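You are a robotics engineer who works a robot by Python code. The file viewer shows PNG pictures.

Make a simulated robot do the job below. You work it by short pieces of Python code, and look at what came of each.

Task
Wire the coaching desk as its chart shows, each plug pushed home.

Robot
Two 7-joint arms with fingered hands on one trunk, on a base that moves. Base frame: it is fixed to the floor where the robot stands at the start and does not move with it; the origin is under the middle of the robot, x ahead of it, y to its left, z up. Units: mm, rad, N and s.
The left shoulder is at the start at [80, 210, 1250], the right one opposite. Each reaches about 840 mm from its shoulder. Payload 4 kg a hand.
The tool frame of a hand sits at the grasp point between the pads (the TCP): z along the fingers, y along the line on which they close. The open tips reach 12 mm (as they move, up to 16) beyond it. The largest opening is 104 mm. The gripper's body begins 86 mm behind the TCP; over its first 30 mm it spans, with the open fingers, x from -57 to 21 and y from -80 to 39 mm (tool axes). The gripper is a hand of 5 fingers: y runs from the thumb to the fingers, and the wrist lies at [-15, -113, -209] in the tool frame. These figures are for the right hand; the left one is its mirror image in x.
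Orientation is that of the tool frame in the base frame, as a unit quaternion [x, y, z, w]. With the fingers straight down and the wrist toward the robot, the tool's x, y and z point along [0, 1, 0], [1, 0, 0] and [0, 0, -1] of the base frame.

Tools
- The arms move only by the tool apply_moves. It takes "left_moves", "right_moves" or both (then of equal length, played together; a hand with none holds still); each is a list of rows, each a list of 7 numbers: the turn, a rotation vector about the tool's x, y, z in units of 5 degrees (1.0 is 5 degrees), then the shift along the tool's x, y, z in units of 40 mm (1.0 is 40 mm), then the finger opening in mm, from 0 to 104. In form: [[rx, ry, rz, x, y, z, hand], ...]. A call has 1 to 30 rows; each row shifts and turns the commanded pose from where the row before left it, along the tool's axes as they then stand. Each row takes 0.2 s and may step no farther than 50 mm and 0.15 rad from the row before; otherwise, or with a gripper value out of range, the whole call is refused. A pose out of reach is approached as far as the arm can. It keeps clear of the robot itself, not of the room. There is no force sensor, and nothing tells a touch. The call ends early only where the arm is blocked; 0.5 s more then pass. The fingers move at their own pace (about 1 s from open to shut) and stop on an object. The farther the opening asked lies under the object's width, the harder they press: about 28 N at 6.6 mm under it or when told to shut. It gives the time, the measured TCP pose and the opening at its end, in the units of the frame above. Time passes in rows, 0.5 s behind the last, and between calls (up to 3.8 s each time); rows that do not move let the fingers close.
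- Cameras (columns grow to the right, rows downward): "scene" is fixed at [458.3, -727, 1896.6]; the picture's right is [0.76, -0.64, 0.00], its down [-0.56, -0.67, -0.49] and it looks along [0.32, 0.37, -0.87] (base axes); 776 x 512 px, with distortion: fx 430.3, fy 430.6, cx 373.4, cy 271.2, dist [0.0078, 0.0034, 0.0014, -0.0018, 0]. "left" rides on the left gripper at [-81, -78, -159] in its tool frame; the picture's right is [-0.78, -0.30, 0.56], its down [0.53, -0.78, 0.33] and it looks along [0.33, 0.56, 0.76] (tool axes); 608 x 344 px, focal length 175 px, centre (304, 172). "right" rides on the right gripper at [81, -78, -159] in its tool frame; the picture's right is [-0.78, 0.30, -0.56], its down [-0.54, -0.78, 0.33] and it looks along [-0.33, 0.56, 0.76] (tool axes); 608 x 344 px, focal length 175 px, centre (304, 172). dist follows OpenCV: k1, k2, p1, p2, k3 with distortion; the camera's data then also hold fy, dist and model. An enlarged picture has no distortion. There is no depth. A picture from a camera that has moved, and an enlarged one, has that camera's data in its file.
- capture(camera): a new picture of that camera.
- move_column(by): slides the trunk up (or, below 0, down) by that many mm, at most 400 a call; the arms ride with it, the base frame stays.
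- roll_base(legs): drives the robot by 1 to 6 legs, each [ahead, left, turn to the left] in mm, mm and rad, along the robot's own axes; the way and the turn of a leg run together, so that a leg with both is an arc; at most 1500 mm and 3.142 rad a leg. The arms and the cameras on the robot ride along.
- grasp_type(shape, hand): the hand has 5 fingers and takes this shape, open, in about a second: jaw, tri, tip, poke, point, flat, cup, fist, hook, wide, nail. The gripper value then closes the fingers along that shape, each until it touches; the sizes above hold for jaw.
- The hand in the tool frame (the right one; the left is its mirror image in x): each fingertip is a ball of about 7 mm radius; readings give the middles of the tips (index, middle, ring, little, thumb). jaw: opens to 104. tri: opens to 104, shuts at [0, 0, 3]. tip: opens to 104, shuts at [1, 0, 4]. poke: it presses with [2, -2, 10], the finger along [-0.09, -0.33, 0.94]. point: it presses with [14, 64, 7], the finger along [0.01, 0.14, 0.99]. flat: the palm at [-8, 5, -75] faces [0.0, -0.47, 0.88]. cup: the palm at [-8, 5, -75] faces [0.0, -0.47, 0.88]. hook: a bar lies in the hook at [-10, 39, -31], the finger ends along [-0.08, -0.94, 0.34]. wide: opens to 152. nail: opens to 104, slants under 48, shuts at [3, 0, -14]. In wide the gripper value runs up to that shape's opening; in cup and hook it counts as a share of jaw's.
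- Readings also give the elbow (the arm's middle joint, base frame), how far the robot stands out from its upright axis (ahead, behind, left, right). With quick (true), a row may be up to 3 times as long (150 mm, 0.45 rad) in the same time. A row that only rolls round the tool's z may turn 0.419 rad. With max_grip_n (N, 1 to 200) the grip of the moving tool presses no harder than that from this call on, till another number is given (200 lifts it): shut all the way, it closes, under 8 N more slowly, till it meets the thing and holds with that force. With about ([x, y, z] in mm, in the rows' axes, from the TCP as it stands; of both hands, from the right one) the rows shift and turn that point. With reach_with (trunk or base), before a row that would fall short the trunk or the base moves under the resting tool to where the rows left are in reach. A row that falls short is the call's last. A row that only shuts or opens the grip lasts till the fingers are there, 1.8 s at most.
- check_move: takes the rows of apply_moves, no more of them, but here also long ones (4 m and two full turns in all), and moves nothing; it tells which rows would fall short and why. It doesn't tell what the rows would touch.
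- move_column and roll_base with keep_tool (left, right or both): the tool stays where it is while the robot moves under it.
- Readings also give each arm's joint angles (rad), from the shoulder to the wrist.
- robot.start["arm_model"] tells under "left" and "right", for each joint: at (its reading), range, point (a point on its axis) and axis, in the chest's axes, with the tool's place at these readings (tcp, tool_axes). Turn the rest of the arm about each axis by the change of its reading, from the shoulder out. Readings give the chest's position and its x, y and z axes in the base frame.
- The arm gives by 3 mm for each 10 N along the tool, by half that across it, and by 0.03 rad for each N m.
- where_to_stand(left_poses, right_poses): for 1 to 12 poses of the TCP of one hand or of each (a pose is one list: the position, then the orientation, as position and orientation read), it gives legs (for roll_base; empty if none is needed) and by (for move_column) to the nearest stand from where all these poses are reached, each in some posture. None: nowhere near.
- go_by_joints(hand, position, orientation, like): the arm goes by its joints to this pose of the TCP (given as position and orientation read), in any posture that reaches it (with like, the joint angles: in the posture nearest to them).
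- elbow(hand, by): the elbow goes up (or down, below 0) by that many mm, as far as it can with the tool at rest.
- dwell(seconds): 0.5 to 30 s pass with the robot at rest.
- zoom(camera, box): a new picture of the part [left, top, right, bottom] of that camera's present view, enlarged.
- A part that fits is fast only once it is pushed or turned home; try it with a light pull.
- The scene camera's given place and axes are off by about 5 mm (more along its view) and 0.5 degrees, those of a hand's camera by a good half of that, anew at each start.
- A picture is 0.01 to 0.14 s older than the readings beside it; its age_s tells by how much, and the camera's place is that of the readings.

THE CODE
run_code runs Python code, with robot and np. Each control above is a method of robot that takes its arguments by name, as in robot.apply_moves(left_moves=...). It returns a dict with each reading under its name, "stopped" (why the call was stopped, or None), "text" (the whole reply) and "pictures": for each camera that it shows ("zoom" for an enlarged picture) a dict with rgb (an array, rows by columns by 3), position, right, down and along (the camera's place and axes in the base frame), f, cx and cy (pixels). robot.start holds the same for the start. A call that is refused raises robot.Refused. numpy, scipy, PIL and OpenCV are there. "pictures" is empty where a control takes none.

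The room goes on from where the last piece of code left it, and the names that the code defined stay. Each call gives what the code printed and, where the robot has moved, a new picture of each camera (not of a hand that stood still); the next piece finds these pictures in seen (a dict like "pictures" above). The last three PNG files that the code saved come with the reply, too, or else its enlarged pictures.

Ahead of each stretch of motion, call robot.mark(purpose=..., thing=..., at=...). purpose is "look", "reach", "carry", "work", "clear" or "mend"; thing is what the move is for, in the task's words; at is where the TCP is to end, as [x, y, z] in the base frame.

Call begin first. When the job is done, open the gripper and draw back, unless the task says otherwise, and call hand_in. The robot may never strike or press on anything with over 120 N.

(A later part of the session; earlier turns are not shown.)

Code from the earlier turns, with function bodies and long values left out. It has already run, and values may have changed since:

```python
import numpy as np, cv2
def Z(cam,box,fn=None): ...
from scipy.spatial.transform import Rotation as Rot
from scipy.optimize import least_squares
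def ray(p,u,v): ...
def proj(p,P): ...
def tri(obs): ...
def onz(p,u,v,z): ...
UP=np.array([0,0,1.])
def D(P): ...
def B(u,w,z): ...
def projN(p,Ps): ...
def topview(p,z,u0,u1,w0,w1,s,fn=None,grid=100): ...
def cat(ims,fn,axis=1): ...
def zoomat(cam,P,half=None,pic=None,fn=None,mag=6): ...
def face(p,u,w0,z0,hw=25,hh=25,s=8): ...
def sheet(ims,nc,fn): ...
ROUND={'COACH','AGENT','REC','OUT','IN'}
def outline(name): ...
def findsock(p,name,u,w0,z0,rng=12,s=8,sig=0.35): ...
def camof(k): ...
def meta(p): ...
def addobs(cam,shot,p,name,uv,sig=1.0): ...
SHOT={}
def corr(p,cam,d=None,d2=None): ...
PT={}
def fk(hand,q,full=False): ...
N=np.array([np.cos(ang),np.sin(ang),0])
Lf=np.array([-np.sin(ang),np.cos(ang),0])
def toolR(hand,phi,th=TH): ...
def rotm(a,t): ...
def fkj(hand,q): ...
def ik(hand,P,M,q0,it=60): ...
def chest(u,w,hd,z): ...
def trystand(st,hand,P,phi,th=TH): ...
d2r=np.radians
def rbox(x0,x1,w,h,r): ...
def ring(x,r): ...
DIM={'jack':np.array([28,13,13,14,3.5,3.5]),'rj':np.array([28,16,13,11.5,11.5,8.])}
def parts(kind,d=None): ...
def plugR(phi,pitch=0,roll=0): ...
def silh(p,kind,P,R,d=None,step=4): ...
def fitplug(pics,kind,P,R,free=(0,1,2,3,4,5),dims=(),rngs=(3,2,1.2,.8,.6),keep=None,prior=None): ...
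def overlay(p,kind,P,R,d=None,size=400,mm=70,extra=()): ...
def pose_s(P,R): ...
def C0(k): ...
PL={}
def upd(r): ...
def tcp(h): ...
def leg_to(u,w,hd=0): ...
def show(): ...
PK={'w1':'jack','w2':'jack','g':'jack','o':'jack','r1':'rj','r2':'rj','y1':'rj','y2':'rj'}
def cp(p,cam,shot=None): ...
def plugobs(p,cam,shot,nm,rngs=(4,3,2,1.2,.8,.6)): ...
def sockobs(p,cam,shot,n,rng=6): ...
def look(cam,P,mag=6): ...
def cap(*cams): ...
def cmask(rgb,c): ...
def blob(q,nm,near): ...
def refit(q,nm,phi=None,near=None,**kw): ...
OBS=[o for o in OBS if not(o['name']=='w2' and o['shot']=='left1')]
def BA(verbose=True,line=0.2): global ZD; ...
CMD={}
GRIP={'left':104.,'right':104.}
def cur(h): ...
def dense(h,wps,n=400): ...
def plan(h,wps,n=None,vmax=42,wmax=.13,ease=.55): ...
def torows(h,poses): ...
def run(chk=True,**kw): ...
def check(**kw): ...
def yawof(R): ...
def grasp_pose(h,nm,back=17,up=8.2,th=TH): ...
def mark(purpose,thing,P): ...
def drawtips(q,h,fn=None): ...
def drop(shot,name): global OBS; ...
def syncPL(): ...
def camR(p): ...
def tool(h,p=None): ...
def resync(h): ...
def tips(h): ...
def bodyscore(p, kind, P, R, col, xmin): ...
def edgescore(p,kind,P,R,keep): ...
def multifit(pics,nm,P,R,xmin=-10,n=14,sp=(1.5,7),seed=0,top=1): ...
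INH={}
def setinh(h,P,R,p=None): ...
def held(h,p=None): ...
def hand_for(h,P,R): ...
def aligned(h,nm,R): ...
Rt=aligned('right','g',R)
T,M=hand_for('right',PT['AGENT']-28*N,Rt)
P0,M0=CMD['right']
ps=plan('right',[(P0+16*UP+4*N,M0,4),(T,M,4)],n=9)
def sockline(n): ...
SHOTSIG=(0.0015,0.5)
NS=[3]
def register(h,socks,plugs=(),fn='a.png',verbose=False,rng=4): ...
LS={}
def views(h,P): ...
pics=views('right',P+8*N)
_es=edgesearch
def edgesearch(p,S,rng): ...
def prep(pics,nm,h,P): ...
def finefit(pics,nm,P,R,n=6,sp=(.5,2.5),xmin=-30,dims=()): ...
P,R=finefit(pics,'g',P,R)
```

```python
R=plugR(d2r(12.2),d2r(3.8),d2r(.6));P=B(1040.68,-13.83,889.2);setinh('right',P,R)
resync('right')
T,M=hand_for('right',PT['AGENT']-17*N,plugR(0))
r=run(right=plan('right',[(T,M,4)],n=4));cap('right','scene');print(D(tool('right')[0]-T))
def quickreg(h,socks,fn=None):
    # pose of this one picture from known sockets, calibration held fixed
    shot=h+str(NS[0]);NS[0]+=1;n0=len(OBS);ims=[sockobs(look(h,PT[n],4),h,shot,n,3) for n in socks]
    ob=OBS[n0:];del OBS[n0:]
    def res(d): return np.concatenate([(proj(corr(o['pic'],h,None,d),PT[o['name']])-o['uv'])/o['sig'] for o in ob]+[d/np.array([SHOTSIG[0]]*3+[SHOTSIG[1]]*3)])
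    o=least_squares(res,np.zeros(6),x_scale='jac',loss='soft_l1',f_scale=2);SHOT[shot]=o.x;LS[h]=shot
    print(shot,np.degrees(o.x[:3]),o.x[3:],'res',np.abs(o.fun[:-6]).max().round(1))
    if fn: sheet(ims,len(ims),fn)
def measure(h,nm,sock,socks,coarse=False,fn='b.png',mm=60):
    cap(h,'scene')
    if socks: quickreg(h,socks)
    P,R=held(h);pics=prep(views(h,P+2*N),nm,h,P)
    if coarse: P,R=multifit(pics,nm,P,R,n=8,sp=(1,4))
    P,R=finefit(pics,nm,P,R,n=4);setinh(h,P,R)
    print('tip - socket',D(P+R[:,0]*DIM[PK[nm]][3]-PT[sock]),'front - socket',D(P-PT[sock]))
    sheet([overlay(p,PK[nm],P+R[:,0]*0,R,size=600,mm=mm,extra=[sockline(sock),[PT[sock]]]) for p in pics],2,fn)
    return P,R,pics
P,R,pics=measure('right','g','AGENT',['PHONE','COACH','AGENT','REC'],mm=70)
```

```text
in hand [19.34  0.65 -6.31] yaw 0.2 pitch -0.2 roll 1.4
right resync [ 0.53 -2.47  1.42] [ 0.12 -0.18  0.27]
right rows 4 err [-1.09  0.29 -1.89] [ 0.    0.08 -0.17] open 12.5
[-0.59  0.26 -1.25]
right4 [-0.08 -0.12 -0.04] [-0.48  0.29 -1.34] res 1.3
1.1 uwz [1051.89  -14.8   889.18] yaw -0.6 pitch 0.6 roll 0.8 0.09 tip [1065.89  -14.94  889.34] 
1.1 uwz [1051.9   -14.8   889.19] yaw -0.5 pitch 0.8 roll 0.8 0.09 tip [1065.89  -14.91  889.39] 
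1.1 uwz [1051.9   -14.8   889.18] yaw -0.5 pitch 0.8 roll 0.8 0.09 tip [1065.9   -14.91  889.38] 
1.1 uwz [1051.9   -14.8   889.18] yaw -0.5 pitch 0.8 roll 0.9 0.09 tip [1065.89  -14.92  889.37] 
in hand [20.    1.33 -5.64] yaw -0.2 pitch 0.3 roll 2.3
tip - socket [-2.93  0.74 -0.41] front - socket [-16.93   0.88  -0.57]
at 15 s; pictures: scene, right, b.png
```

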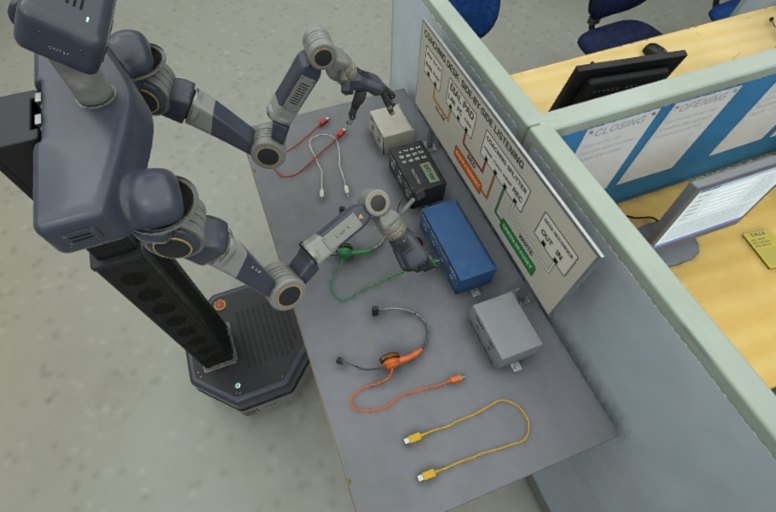

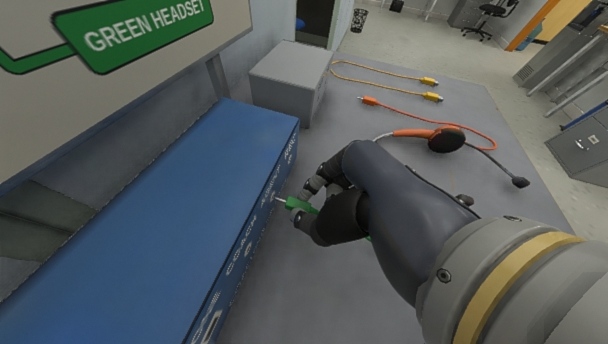

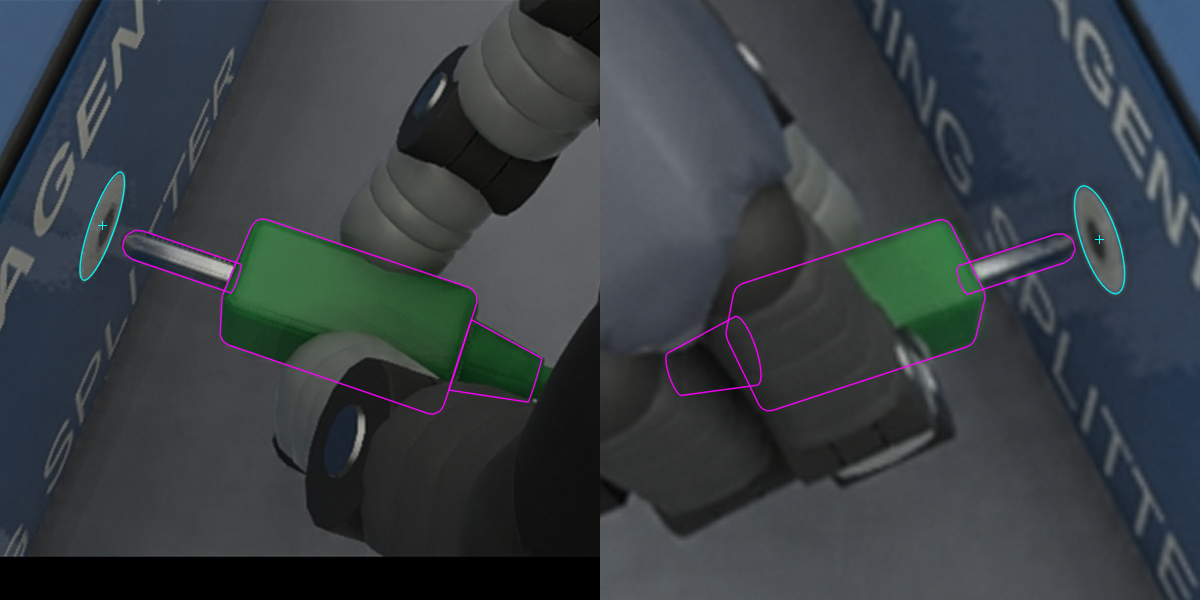

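```python
def rel(h,steps,g=None):
    P0,M=CMD[h];return [(P0+B(*s),M,GRIP[h] if g is None else g) for s in steps]
mark('work','green headset plug',CMD['right'][0]+19*N)
r=run(right=rel('right',[(1,-.75,.4),(3,-.75,.4),(6,-.75,.4),(9,-.75,.4)]))
P,R,pics=measure('right','g','AGENT',['PHONE','COACH'],mm=70);show()
```

```text
right rows 4 err [-2.39  0.35 -2.29] [-0.12  0.17 -0.2 ] open 12.1
right5 [-0.   -0.07 -0.04] [-0.63  0.63  0.37] res 3.7
1.65 uwz [1059.17  -16.69  889.65] yaw 4.1 pitch -0.0 roll -3.3 0.05 tip [1073.13  -15.69  889.65] 
1.65 uwz [1059.16  -16.7   889.63] yaw 4.0 pitch -0.2 roll -3.3 0.06 tip [1073.12  -15.72  889.58] 
1.66 uwz [1059.17  -16.69  889.65] yaw 4.2 pitch 0.1 roll -3.4 0.06 tip [1073.13  -15.67  889.69] 
1.66 uwz [1059.17  -16.69  889.66] yaw 4.2 pitch 0.2 roll -3.3 0.05 tip [1073.13  -15.66  889.71] 
in hand [20.11  1.47 -5.76] yaw 4.4 pitch -0.0 roll -1.9
tip - socket [ 4.31 -0.01 -0.1 ] front - socket [-9.65 -1.01 -0.09]
t 16.7 robot [418.13 249.49] 0.2 chest z 1249.6
left [ 999.06  354.96 1100.9 ] open 103.6 q [-0.339, 0.96, 0.133, 1.534, -0.255, -1.84, 0.077] elbow [ 716.24  384.35 1063.2 ] tips [-5.3, 57.8, 2.9] [-0.2, -59.9, 2.3]
right [1039.06  -16.52  894.1 ] open 12.1 q [0.206, 0.592, -0.543, 1.246, -0.503, -1.522, 2.018] elbow [644.78   0.84 990.5 ] tips [3.9, 10.7, 3.2] [0.6, -11.2, 1.9]
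at 17 s; pictures: scene, right, b.png
```

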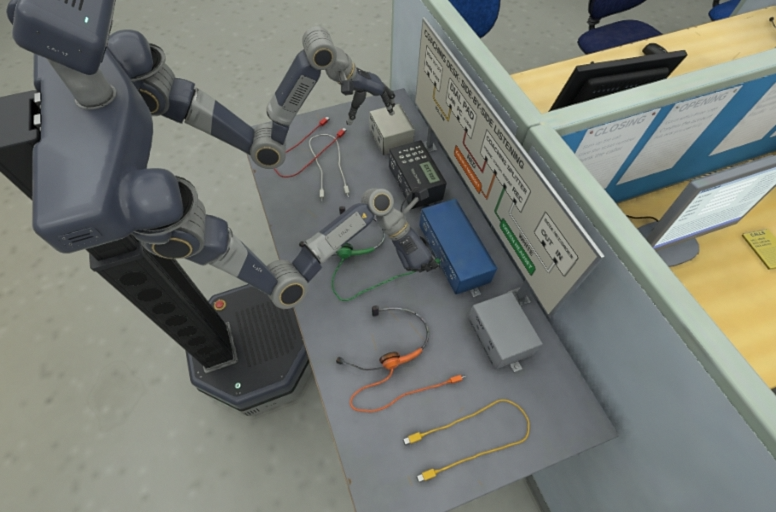

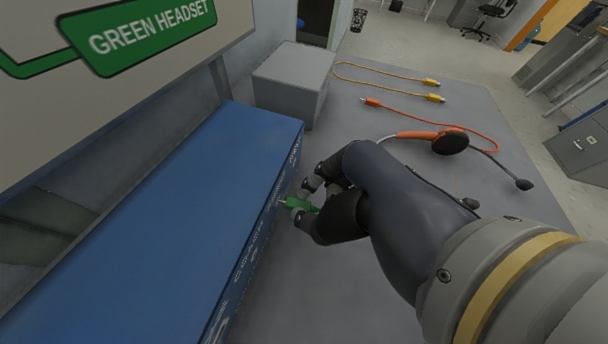

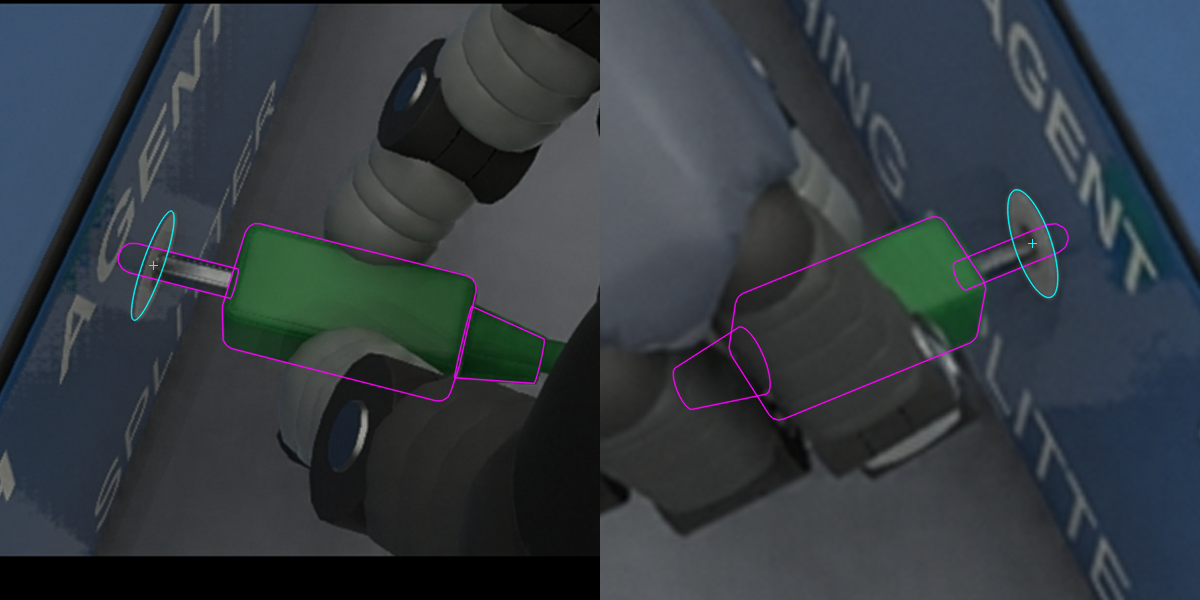

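```python
r=run(right=rel('right',[(2.5,.7,0),(5.5,1.2,0),(8.5,1.2,0),(11,1.2,0),(13,1.2,0)]))
P,R,pics=measure('right','g','AGENT',[],coarse=True,mm=70);show()
```

```text
right rows 5 err [-5.37 -0.59 -1.89] [-0.08  0.29 -0.43] open 10.3
2.72 uwz [1067.78  -15.02  888.92] yaw 2.7 pitch 0.9 roll -0.9 0.08
2.86 uwz [1067.65  -15.45  888.49] yaw -1.6 pitch -2.7 roll -0.9 0.08
2.87 uwz [1067.67  -15.48  888.48] yaw -1.8 pitch -2.8 roll -0.7 0.06
3.18 uwz [1067.66  -15.41  888.56] yaw -1.1 pitch -2.2 roll -0.8 0.06 tip [1081.64  -15.68  888.03] 
3.2 uwz [1067.63  -15.43  888.51] yaw -1.3 pitch -2.6 roll -0.8 0.07 tip [1081.61  -15.75  887.87] 
3.21 uwz [1067.64  -15.43  888.5 ] yaw -1.4 pitch -2.7 roll -0.7 0.06 tip [1081.62  -15.77  887.84] 
3.23 uwz [1067.63  -15.46  888.47] yaw -1.6 pitch -3.0 roll -0.7 0.05 tip [1081.61  -15.84  887.74] 
in hand [17.89  0.35 -6.61] yaw -0.6 pitch -2.0 roll 0.7
tip - socket [12.82 -0.01 -1.72] front - socket [-1.17  0.27 -1.19]
t 18.3 robot [418.13 249.49] 0.2 chest z 1250.6
left [ 999.25  355.03 1100.8 ] open 103.6 q [-0.339, 0.962, 0.133, 1.531, -0.253, -1.838, 0.077] elbow [ 718.27  385.2  1059.9 ] tips [-5.3, 57.8, 2.9] [-0.2, -59.9, 2.3]
right [1049.08  -16.26  894.5 ] open 10.3 q [0.183, 0.63, -0.534, 1.187, -0.49, -1.513, 2.028] elbow [657.03   9.58 997.9 ] tips [1.3, 9.5, 3.1] [-0.1, -10.3, 2.3]
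at 18 s; pictures: scene, right, b.png
```

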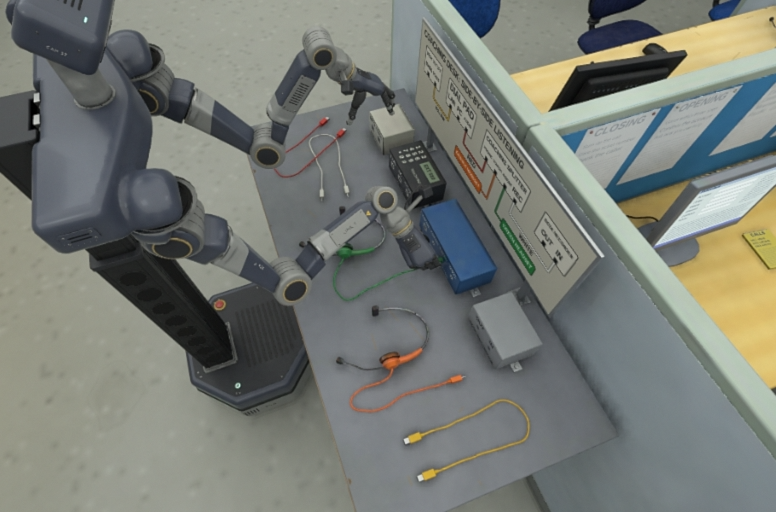

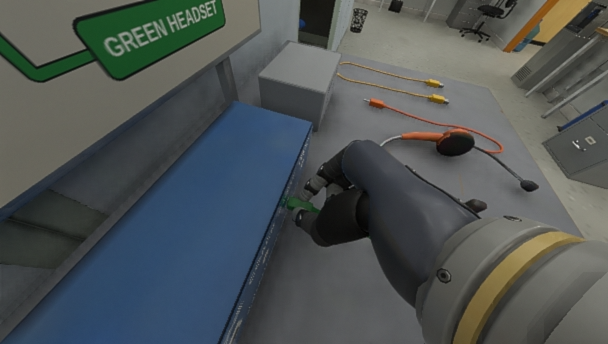

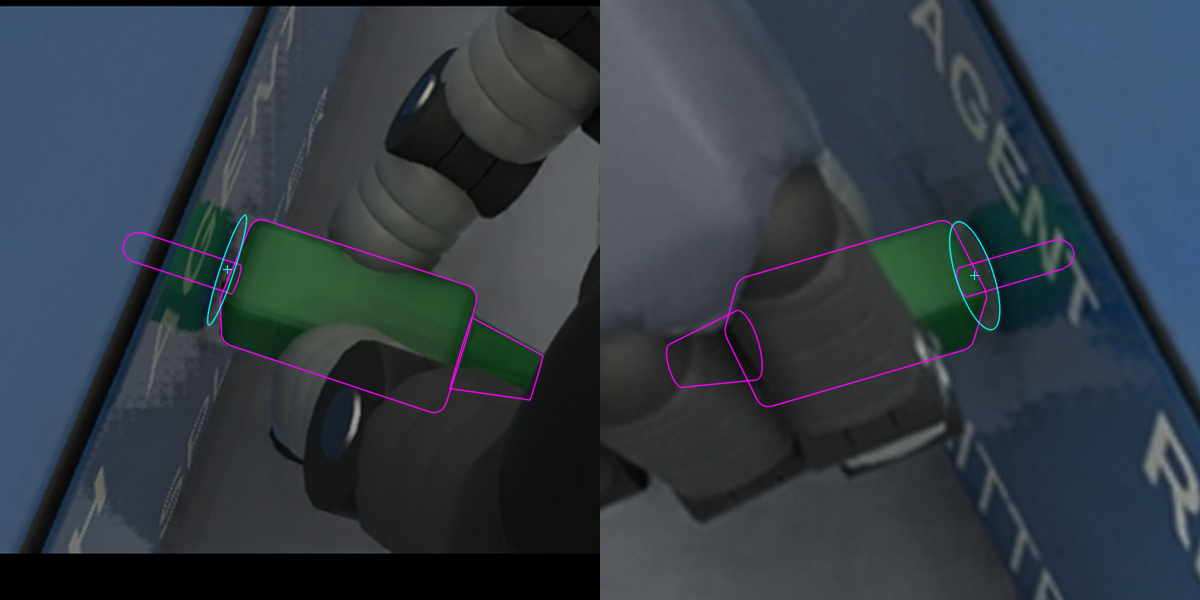

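```python
def crop(p,X,mm=40,size=500):
    c=projN(p,X);sc=p['f']/((X-p['position'])@p['along']);k=size/(mm*sc)
    return cv2.warpAffine(p['rgb'],np.array([[k,0,size/2-k*c[0]],[0,k,size/2-k*c[1]]]),(size,size),flags=cv2.INTER_CUBIC)
def gam(im,g=.7): return (255*(im/255.)**g).astype(np.uint8)
def seat(h,n): 
    cap(h,'scene');return [gam(crop(cp(look(c,PT[n]),c),PT[n]-6*N)) for c in(h,'scene')]
A=seat('right','AGENT');t0=tool('right')[0]
r=run(right=rel('right',[(1.3,0,0),(2.5,0,0)]))
A+=seat('right','AGENT');print(D(tool('right')[0]-t0));sheet(A,2,'a.png');show()
```

```text
right rows 2 err [-6.53  0.11 -0.09] [-0.1   0.4  -0.43] open 10.3
[1.25 1.01 1.05]
t 18.9 robot [418.13 249.49] 0.3 chest z 1250.3
left [ 997.26  354.94 1101.8 ] open 103.6 q [-0.339, 0.96, 0.133, 1.531, -0.253, -1.838, 0.077] elbow [ 718.27  385.2  1059.9 ] tips [-5.3, 57.8, 2.9] [-0.2, -59.9, 2.3]
right [1050.42  -15.56  896.3 ] open 10.3 q [0.18, 0.639, -0.532, 1.175, -0.487, -1.51, 2.03] elbow [656.04   7.62 998.7 ] tips [1.3, 9.5, 3.1] [-0.1, -10.3, 2.3]
at 19 s; pictures: scene, a.png
```

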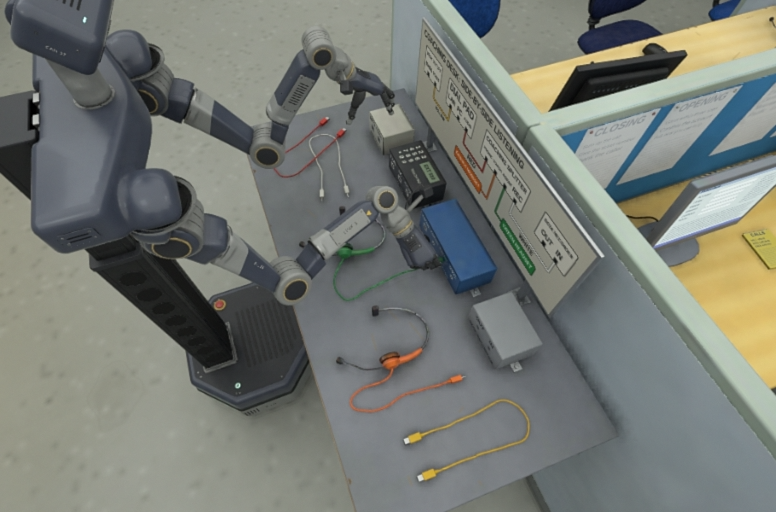

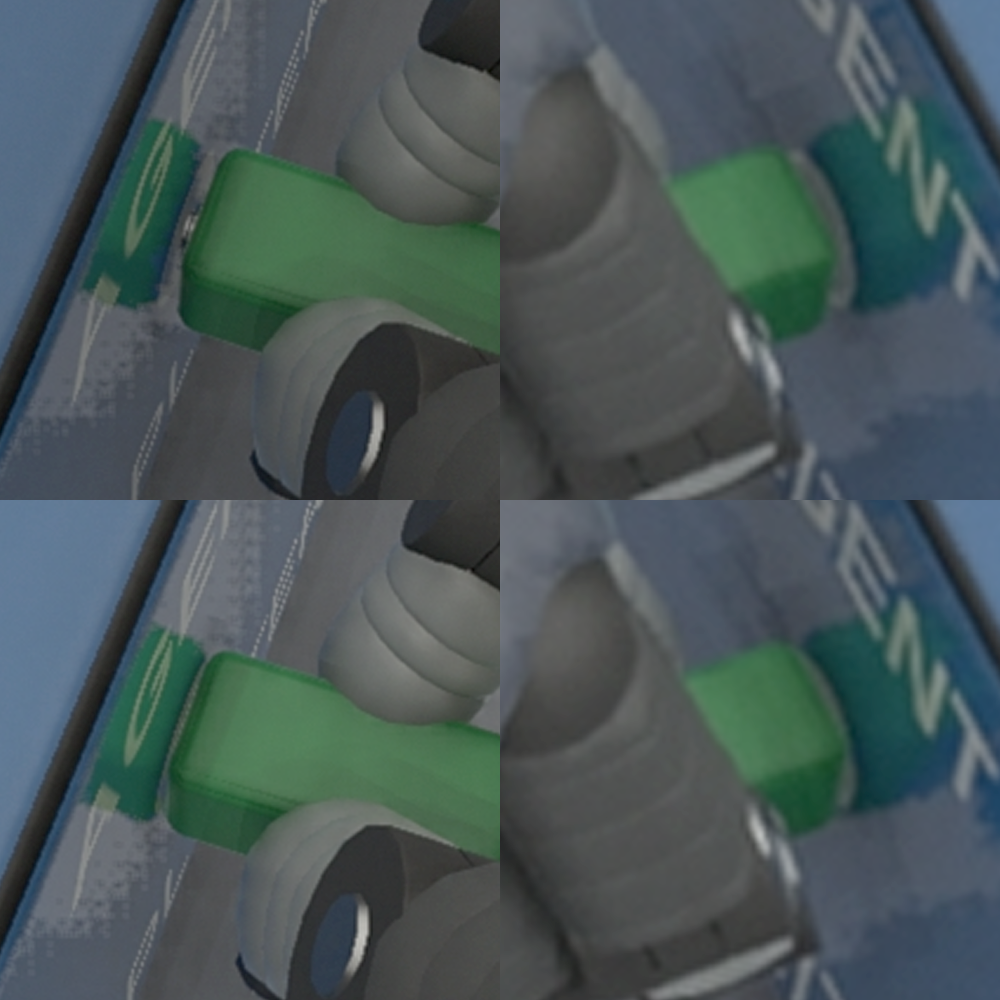

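```python
t0=tool('right')[0]
r=run(right=rel('right',[(1.3,0,0),(2.5,0,0)]))
A=A[2:]+seat('right','AGENT');print(D(tool('right')[0]-t0));sheet(A,2,'a.png');show()
```

```text
right rows 2 err [-8.65  0.25 -0.19] [-0.09  0.51 -0.55] open 10.2
[-0.26  0.16 -0.73]
t 19.4 robot [418.13 249.49] 0.2 chest z 1250.1
left [ 996.95  354.93 1101.8 ] open 103.6 q [-0.339, 0.962, 0.133, 1.529, -0.253, -1.836, 0.077] elbow [ 718.27  385.2  1059.9 ] tips [-5.3, 57.8, 2.9] [-0.2, -59.9, 2.3]
right [1050.8   -15.42  896.2 ] open 10.2 q [0.176, 0.644, -0.531, 1.164, -0.487, -1.51, 2.032] elbow [662.25   2.86 999.1 ] tips [1.3, 9.5, 3.1] [-0.1, -10.3, 2.3]
at 19 s; pictures: scene, a.png
```

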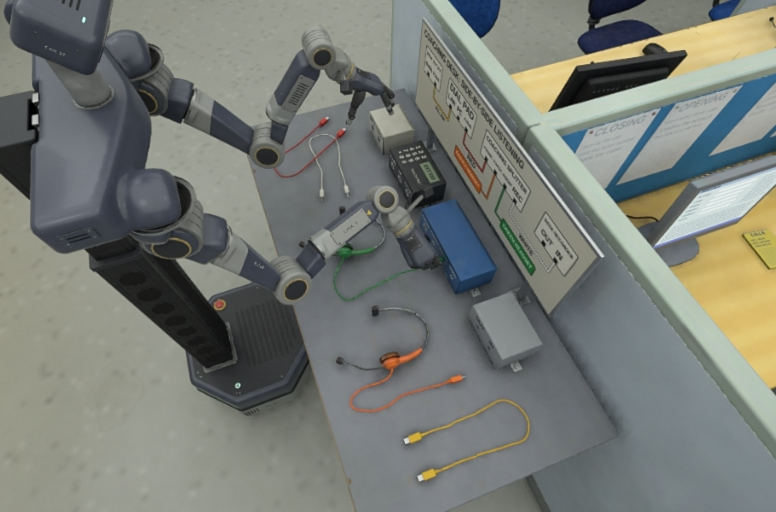

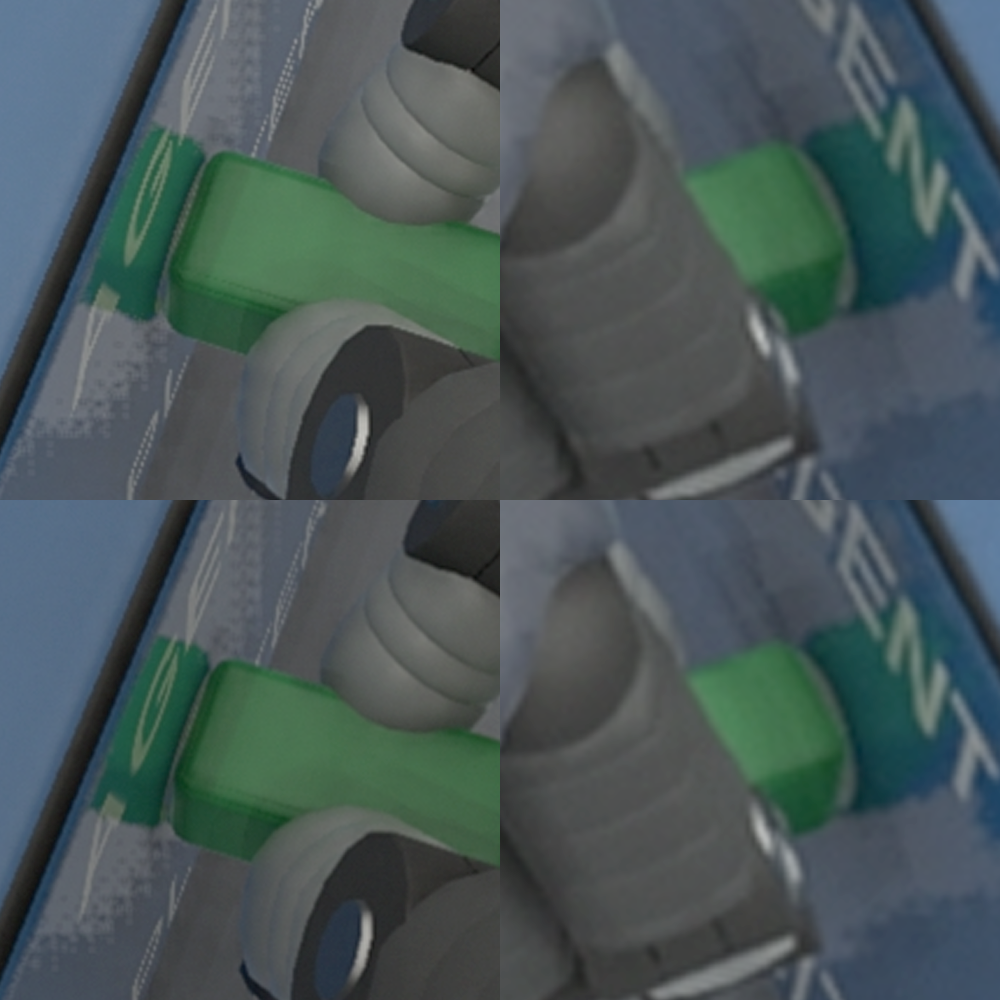

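```python
r=run(right=rel('right',[(-4,0,0),(-8.5,0,0),(-11.5,0,0)]))
A=A[2:]+seat('right','AGENT');sheet(A,2,'a.png');show()
```

```text
right rows 3 err [ 0.31 -0.68 -1.59] [-0.04 -0.04  0.06] open 10.3
t 20.3 robot [418.44 249.5 ] 0.3 chest z 1250.8
left [ 999.46  354.46 1098.9 ] open 103.6 q [-0.339, 0.96, 0.133, 1.534, -0.255, -1.84, 0.077] elbow [ 715.77  384.18 1060.5 ] tips [-5.3, 57.8, 2.9] [-0.2, -59.9, 2.3]
right [1048.26  -16.35  894.8 ] open 10.3 q [0.19, 0.614, -0.534, 1.211, -0.499, -1.51, 2.025] elbow [653.45   6.25 994.3 ] tips [1.3, 9.5, 3.1] [3.8, -10.3, 1.8]
at 20 s; pictures: scene, a.png
```

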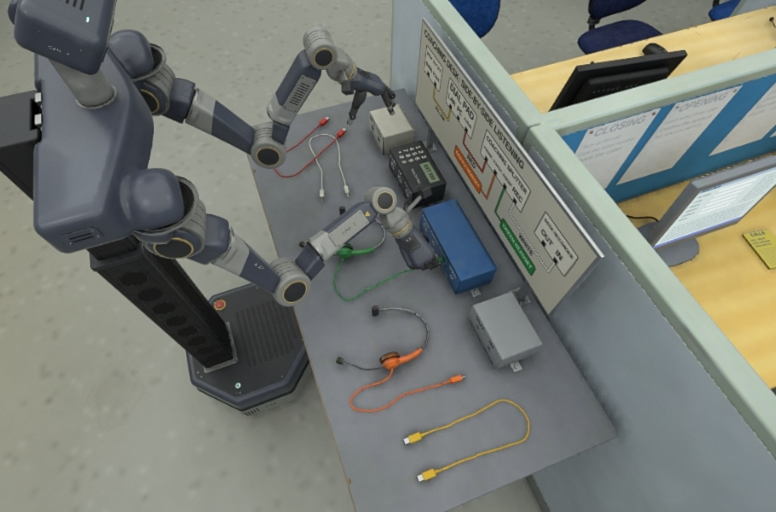

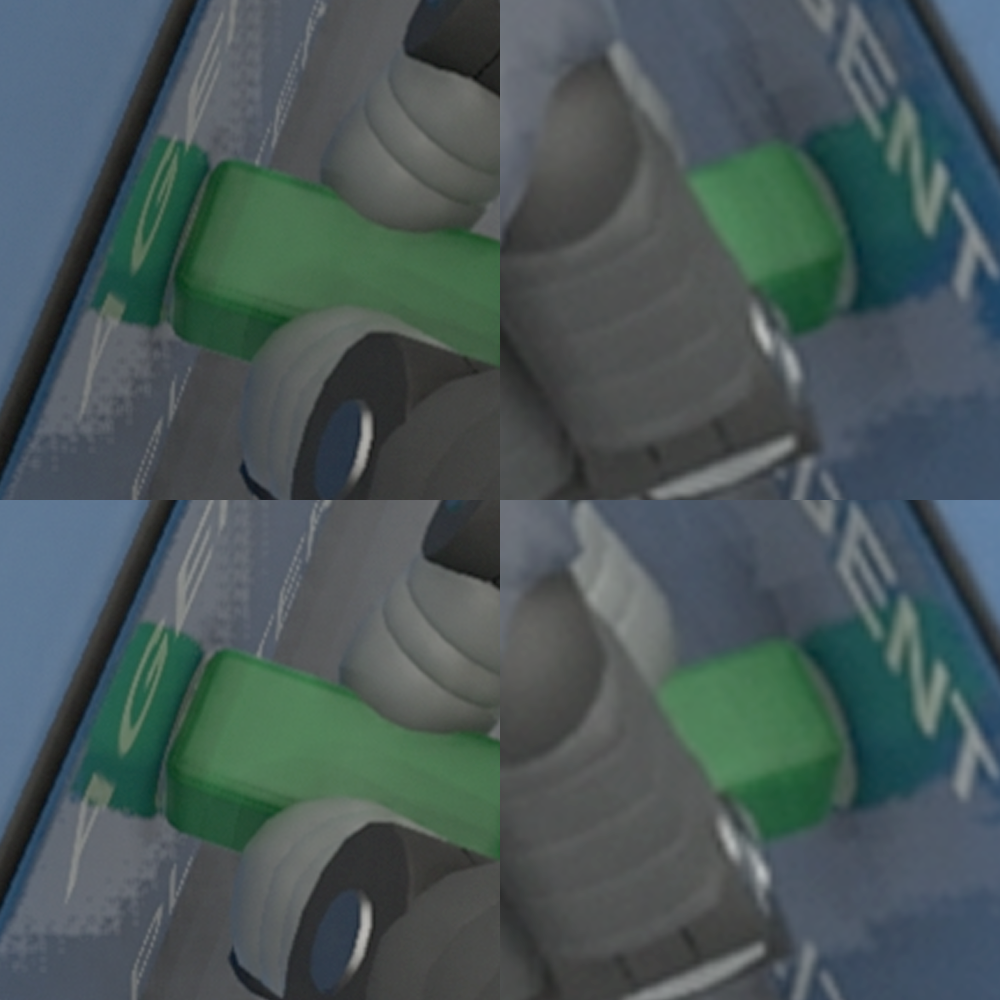

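```python
def resync(h,k=1.0):
    cap(h);p,R=tool(h);p2,R2=tcp(h);p=.6*p+.4*p2
    if h in CMD:
        print(h,'resync',D(p-CMD[h][0]),np.degrees(Rot.from_matrix(R@CMD[h][1].T).as_rotvec()@np.stack([N,Lf,UP],1)))
        p=CMD[h][0]+k*(p-CMD[h][0])
    CMD[h]=(p,R)
def release(h,thing,op=28,up=55,back=32):
    P0,M=CMD[h];E=P0+B(-back,0,up);mark('clear',thing,E)
    ps=[(P0+1*N,M,14 if op<=28 else 18),(P0+1*N,M,op-4),(P0+B(0,0,2),M,op),(P0+B(-4,0,12),M,op),(P0+B(-back*.5,0,up*.6),M,op),(E,M,op)]
    return run(**{h:ps})
r=release('right','green headset plug')
resync('right',.8)
A=seat('right','AGENT')
PL['o']=(PL['o'][0],plugR(yawof(PL['o'][1])));print(pose_s(*PL['o']))
G,M=grasp_pose('right','o',up=8.6)
P0,M0=CMD['right']
ps=plan('right',[(G+B(18,70,88),M,28),(G+B(0,3,32),M,28),(G,M,26)])
print(len(ps));check(right=ps)
sheet(A,2,'a.png')
# cord length of the orange headset
topview(cp(look('scene',B(850,-250,855),2.5),'scene'),853,660,1080,-420,-20,2,'b.png',grid=50);
```

```text
right rows 6 err [ 0.74  1.5  -1.49] [-0.04 -0.04  0.06] open 28.0
right resync [ 0.56  2.22 -0.57] [-0.05 -0.09 -0.02]
uwz [ 982.78 -322.07  855.98] yaw -3.7 pitch -0.0 roll 0.0
12
every row is in reach
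right fingertips at the last pose, as now bent (base frame): [[786.0, -653.0, 857.0], [765.0, -616.0, 897.0], [750.0, -606.0, 895.0], [739.0, -599.0, 896.0], [803.0, -613.0, 858.0]]
at 22 s; pictures: scene, right, a.png, b.png
```

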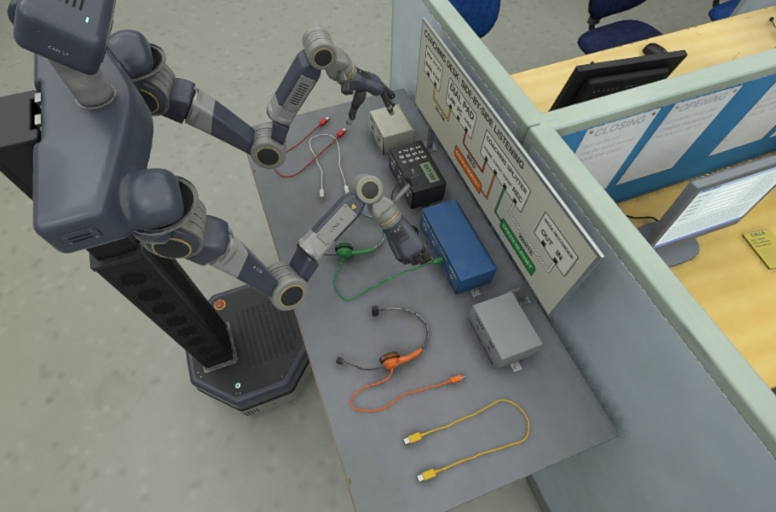

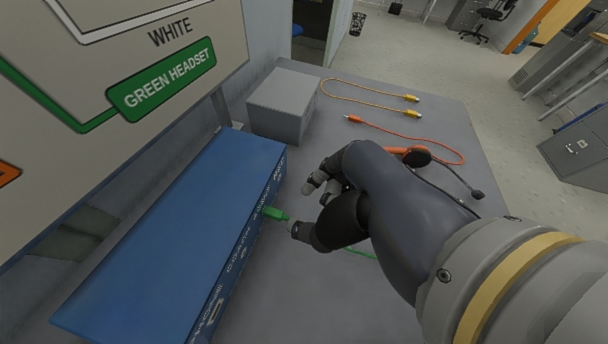

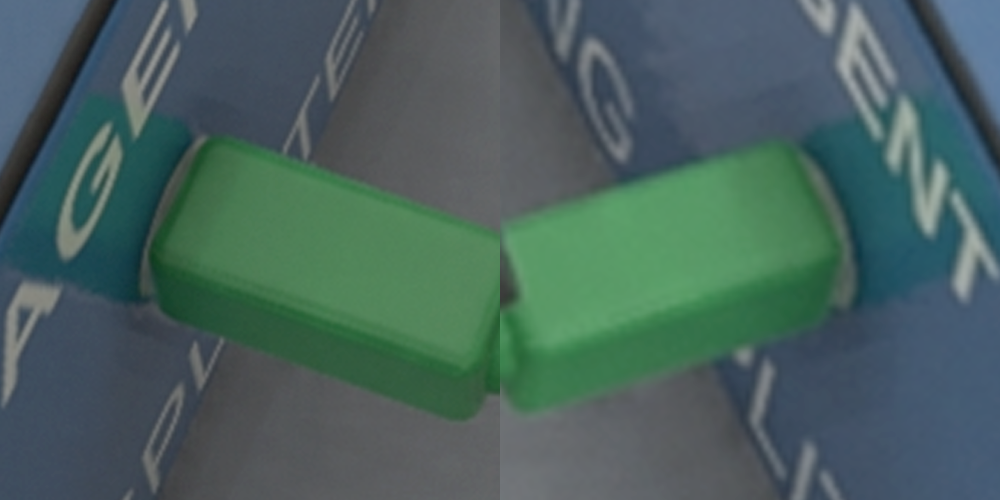

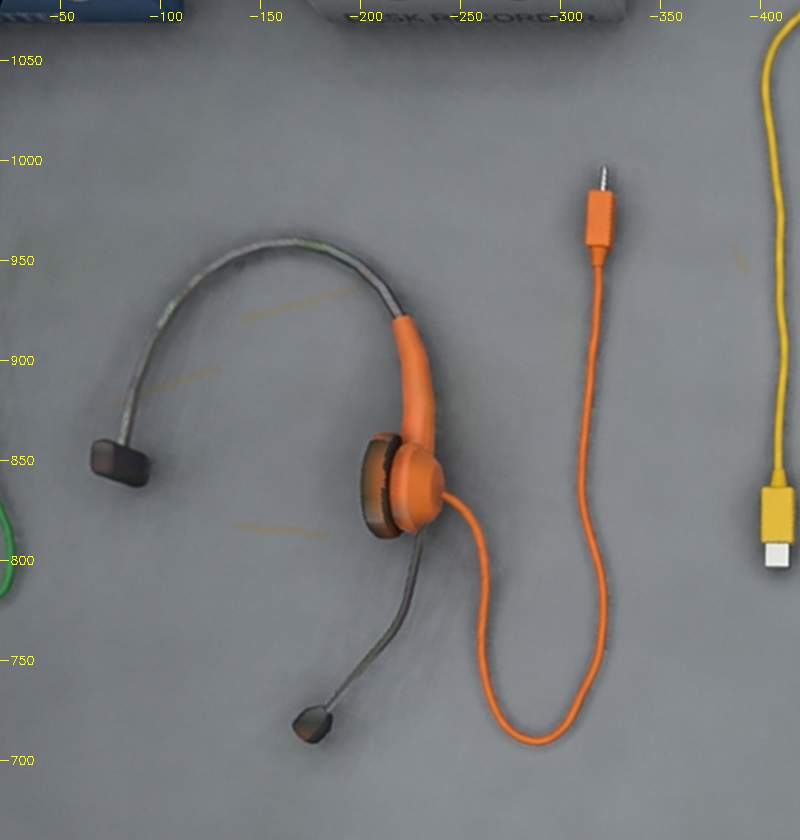

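```python
mark('reach','orange headset plug',G)
r=run(right=ps);cap('right','scene')
def atplug(h,nm,G,fn='a.png'):
    cap(h,'scene');print('cam',D(tool(h)[0]-G),'tcp',D(tcp(h)[0]-G))
    P,R=PL[nm];c=P+R@[-14,0,0];ims=[]
    for cam in(h,'scene'):
        q=cp(look(cam,c),cam);ims.append(overlay(q,PK[nm],P,R,size=500,mm=70,extra=[[t] for t in tips(h)]))
    sheet(ims,2,fn)
atplug('right','o',G);show()
```

```text
right rows 12 err [-2.33 -2.72  1.76] [-0.06 -0.1   0.03] open 27.1
cam [-1.68 -2.62  2.29] tcp [-2.33 -2.72  1.76]
t 25.3 robot [418.13 249.49] 0.3 chest z 1250.4
left [ 998.5   354.75 1100.  ] open 103.6 q [-0.339, 0.96, 0.133, 1.534, -0.255, -1.838, 0.077] elbow [ 713.68  386.4  1060.3 ] tips [-5.3, 57.8, 2.9] [-0.2, -59.9, 2.3]
right [ 961.56 -323.56  862.6 ] open 27.1 q [0.827, 0.545, -0.346, 1.164, -0.283, -1.0, 1.424] elbow [586.15 -61.83 982.1 ] tips [0.1, 20.1, 4.0] [0.2, -20.8, 3.2]
at 25 s; pictures: scene, right, a.png
```

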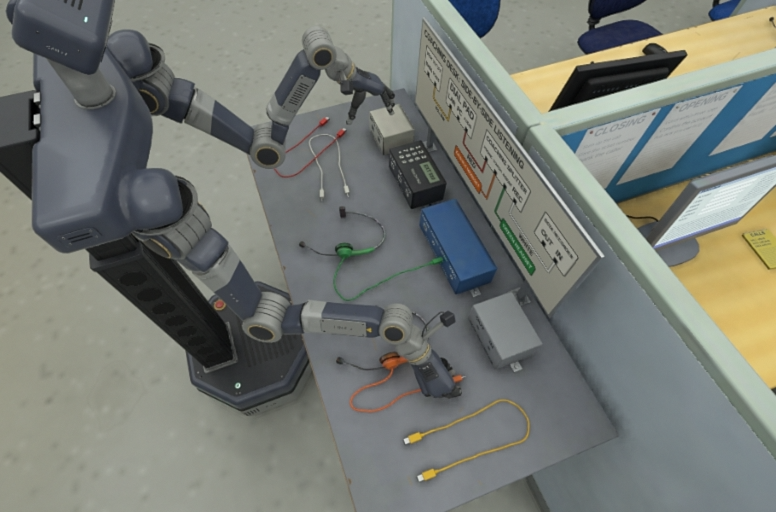

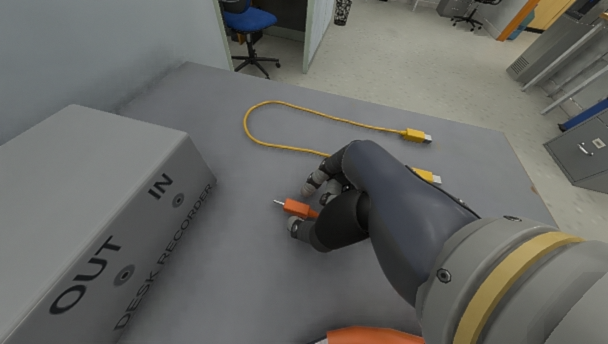

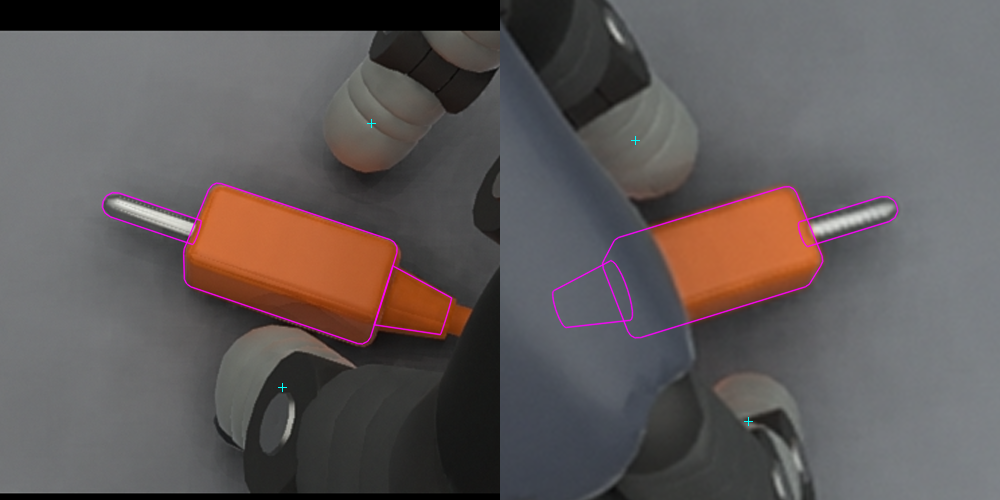

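```python
register('right',['OUT','IN'],['o'],fn='b.png');print(D(PT['IN']),D(PT['OUT']))
P0,M=CMD['right'];c=B(1.5,2.5,-1.5)
r=run(right=[(P0+.7*c,M,20),(P0+c,M,12),(P0+c,M,4)])
atplug('right','o',G);show()
```

```text
cost 14.7 line [1068.84    1.18  889.7   849.84] [0.71 1.48 1.5  1.53]
big []
right6 [ 0.01 -0.01 -0.01] [-0.09 -0.08 -0.07]
[1068.5  -286.55  889.71] [1068.56 -228.25  889.7 ]
right rows 3 err [-2.58 -2.53  0.26] [-0.23 -0.12  0.22] open 16.9
cam [1.41 0.22 0.8 ] tcp [-1.08 -0.03 -1.24]
t 26.6 robot [418.22 249.52] 0.3 chest z 1250.4
left [ 999.31  353.98 1100.9 ] open 103.6 q [-0.339, 0.96, 0.133, 1.534, -0.255, -1.84, 0.077] elbow [ 714.29  386.19 1061.8 ] tips [-5.3, 57.8, 2.9] [-0.2, -59.9, 2.3]
right [ 962.81 -320.86  859.6 ] open 16.9 q [0.822, 0.541, -0.347, 1.164, -0.291, -0.995, 1.436] elbow [588.73 -63.65 982.2 ] tips [0.0, 10.6, 1.6] [1.5, -10.5, 0.6]
at 27 s; pictures: scene, right, b.png, a.png
```

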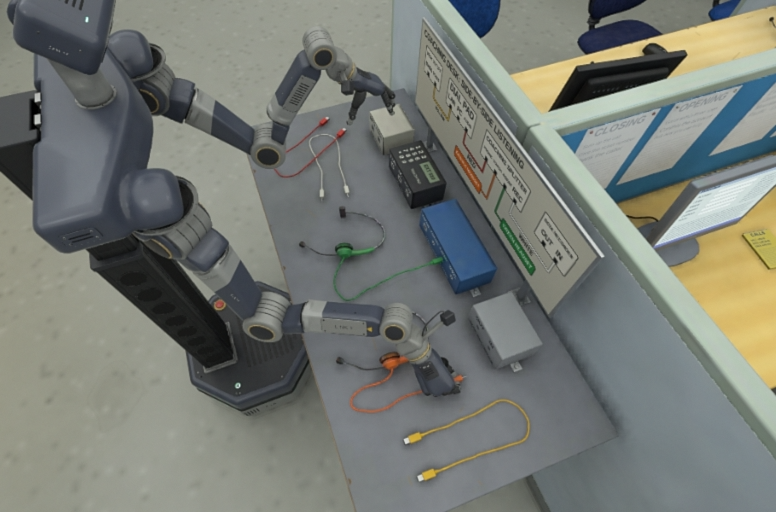

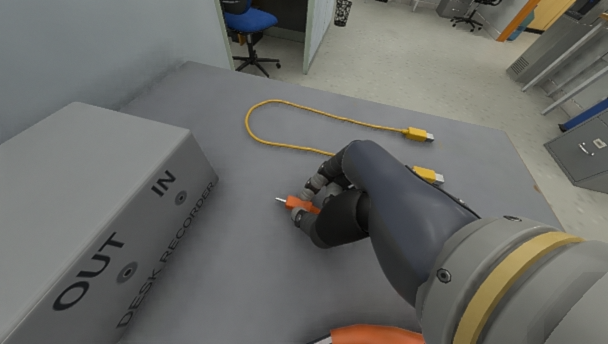

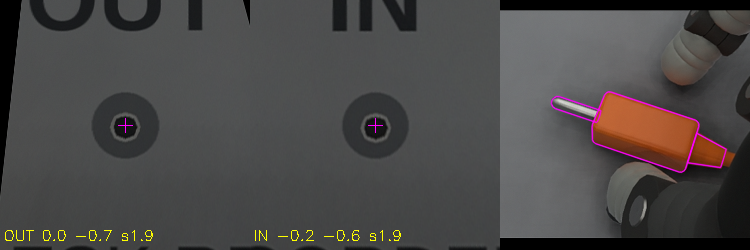

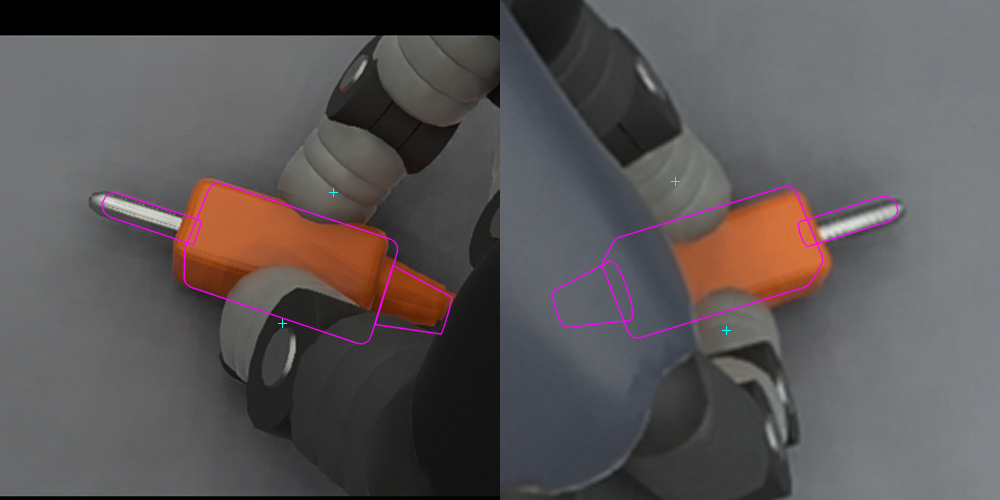

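```python
def nominal_inh(h,v=(19.8,0.8,-6.0)):
    R0=toolR(h,0);v=np.array(v,float)
    INH[h]=(R0.T@plugR(0)@v,R0.T@plugR(0))
nominal_inh('right')
resync('right',.5)
T,M=hand_for('right',PT['COACH']-23*N,plugR(0));P0,M0=CMD['right']
ps=[(P0+5*UP,M0,4),(P0+16*UP,M0,4)]
CM=CMD['right'];CMD['right']=ps[-1][:2]
ps+=plan('right',[(B(1000,-295,955),M0,4),(B(1020,-150,985),M,4),(T+B(-3,-18,45),M,4),(T,M,4)],vmax=38);CMD['right']=CM
mark('carry','orange headset plug',T);print(len(ps))
r=run(right=ps);show()
P,R,pics=measure('right','o','COACH',['PHONE','COACH','REC'],coarse=True,mm=80)
```

```text
right resync [-1.09 -2.38  1.48] [-0.23 -0.33  0.21]
17
right rows 17 err [-0.58 -0.   -1.58] [ 0.05  0.58 -0.49] open 13.2
t 30.4 robot [418.22 249.52] 0.3 chest z 1250.9
left [ 999.46  354.46 1100.8 ] open 103.6 q [-0.339, 0.958, 0.133, 1.536, -0.255, -1.84, 0.077] elbow [ 712.79  384.16 1059.6 ] tips [-5.3, 57.8, 2.9] [-0.2, -59.9, 2.3]
right [1025.54   41.67  894.1 ] open 13.2 q [0.077, 0.593, -0.546, 1.26, -0.497, -1.632, 2.103] elbow [649.04  20.92 990.5 ] tips [1.1, 10.2, 3.0] [1.0, -10.7, 1.9]
right7 [-0.03 -0.04  0.03] [-0.23 -0.39 -0.24] res 21.3
0.62 uwz [1045.05   42.22  890.27] yaw -1.0 pitch 4.7 roll 3.1 0.13
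0.64 uwz [1045.06   42.21  890.28] yaw -1.0 pitch 4.9 roll 3.1 0.11
0.64 uwz [1045.05   42.22  890.27] yaw -1.1 pitch 4.7 roll 3.2 0.12
1.32 uwz [1045.05   42.22  890.28] yaw -1.0 pitch 4.9 roll 3.1 0.13 tip [1058.99   41.96  891.49] 
1.33 uwz [1045.05   42.22  890.29] yaw -1.0 pitch 5.0 roll 3.1 0.13 tip [1058.99   41.97  891.5 ] 
1.33 uwz [1045.05   42.22  890.28] yaw -1.0 pitch 5.0 roll 3.1 0.12 tip [1058.99   41.98  891.49] 
1.34 uwz [1045.06   42.22  890.29] yaw -1.1 pitch 5.0 roll 3.1 0.12 tip [1059.     41.96  891.51] 
in hand [20.65 -0.41 -4.62] yaw -0.6 pitch 5.5 roll 3.2
tip - socket [-9.92 -0.51  1.8 ] front - socket [-23.87  -0.26   0.6 ]
at 31 s; pictures: scene, right, b.png
```

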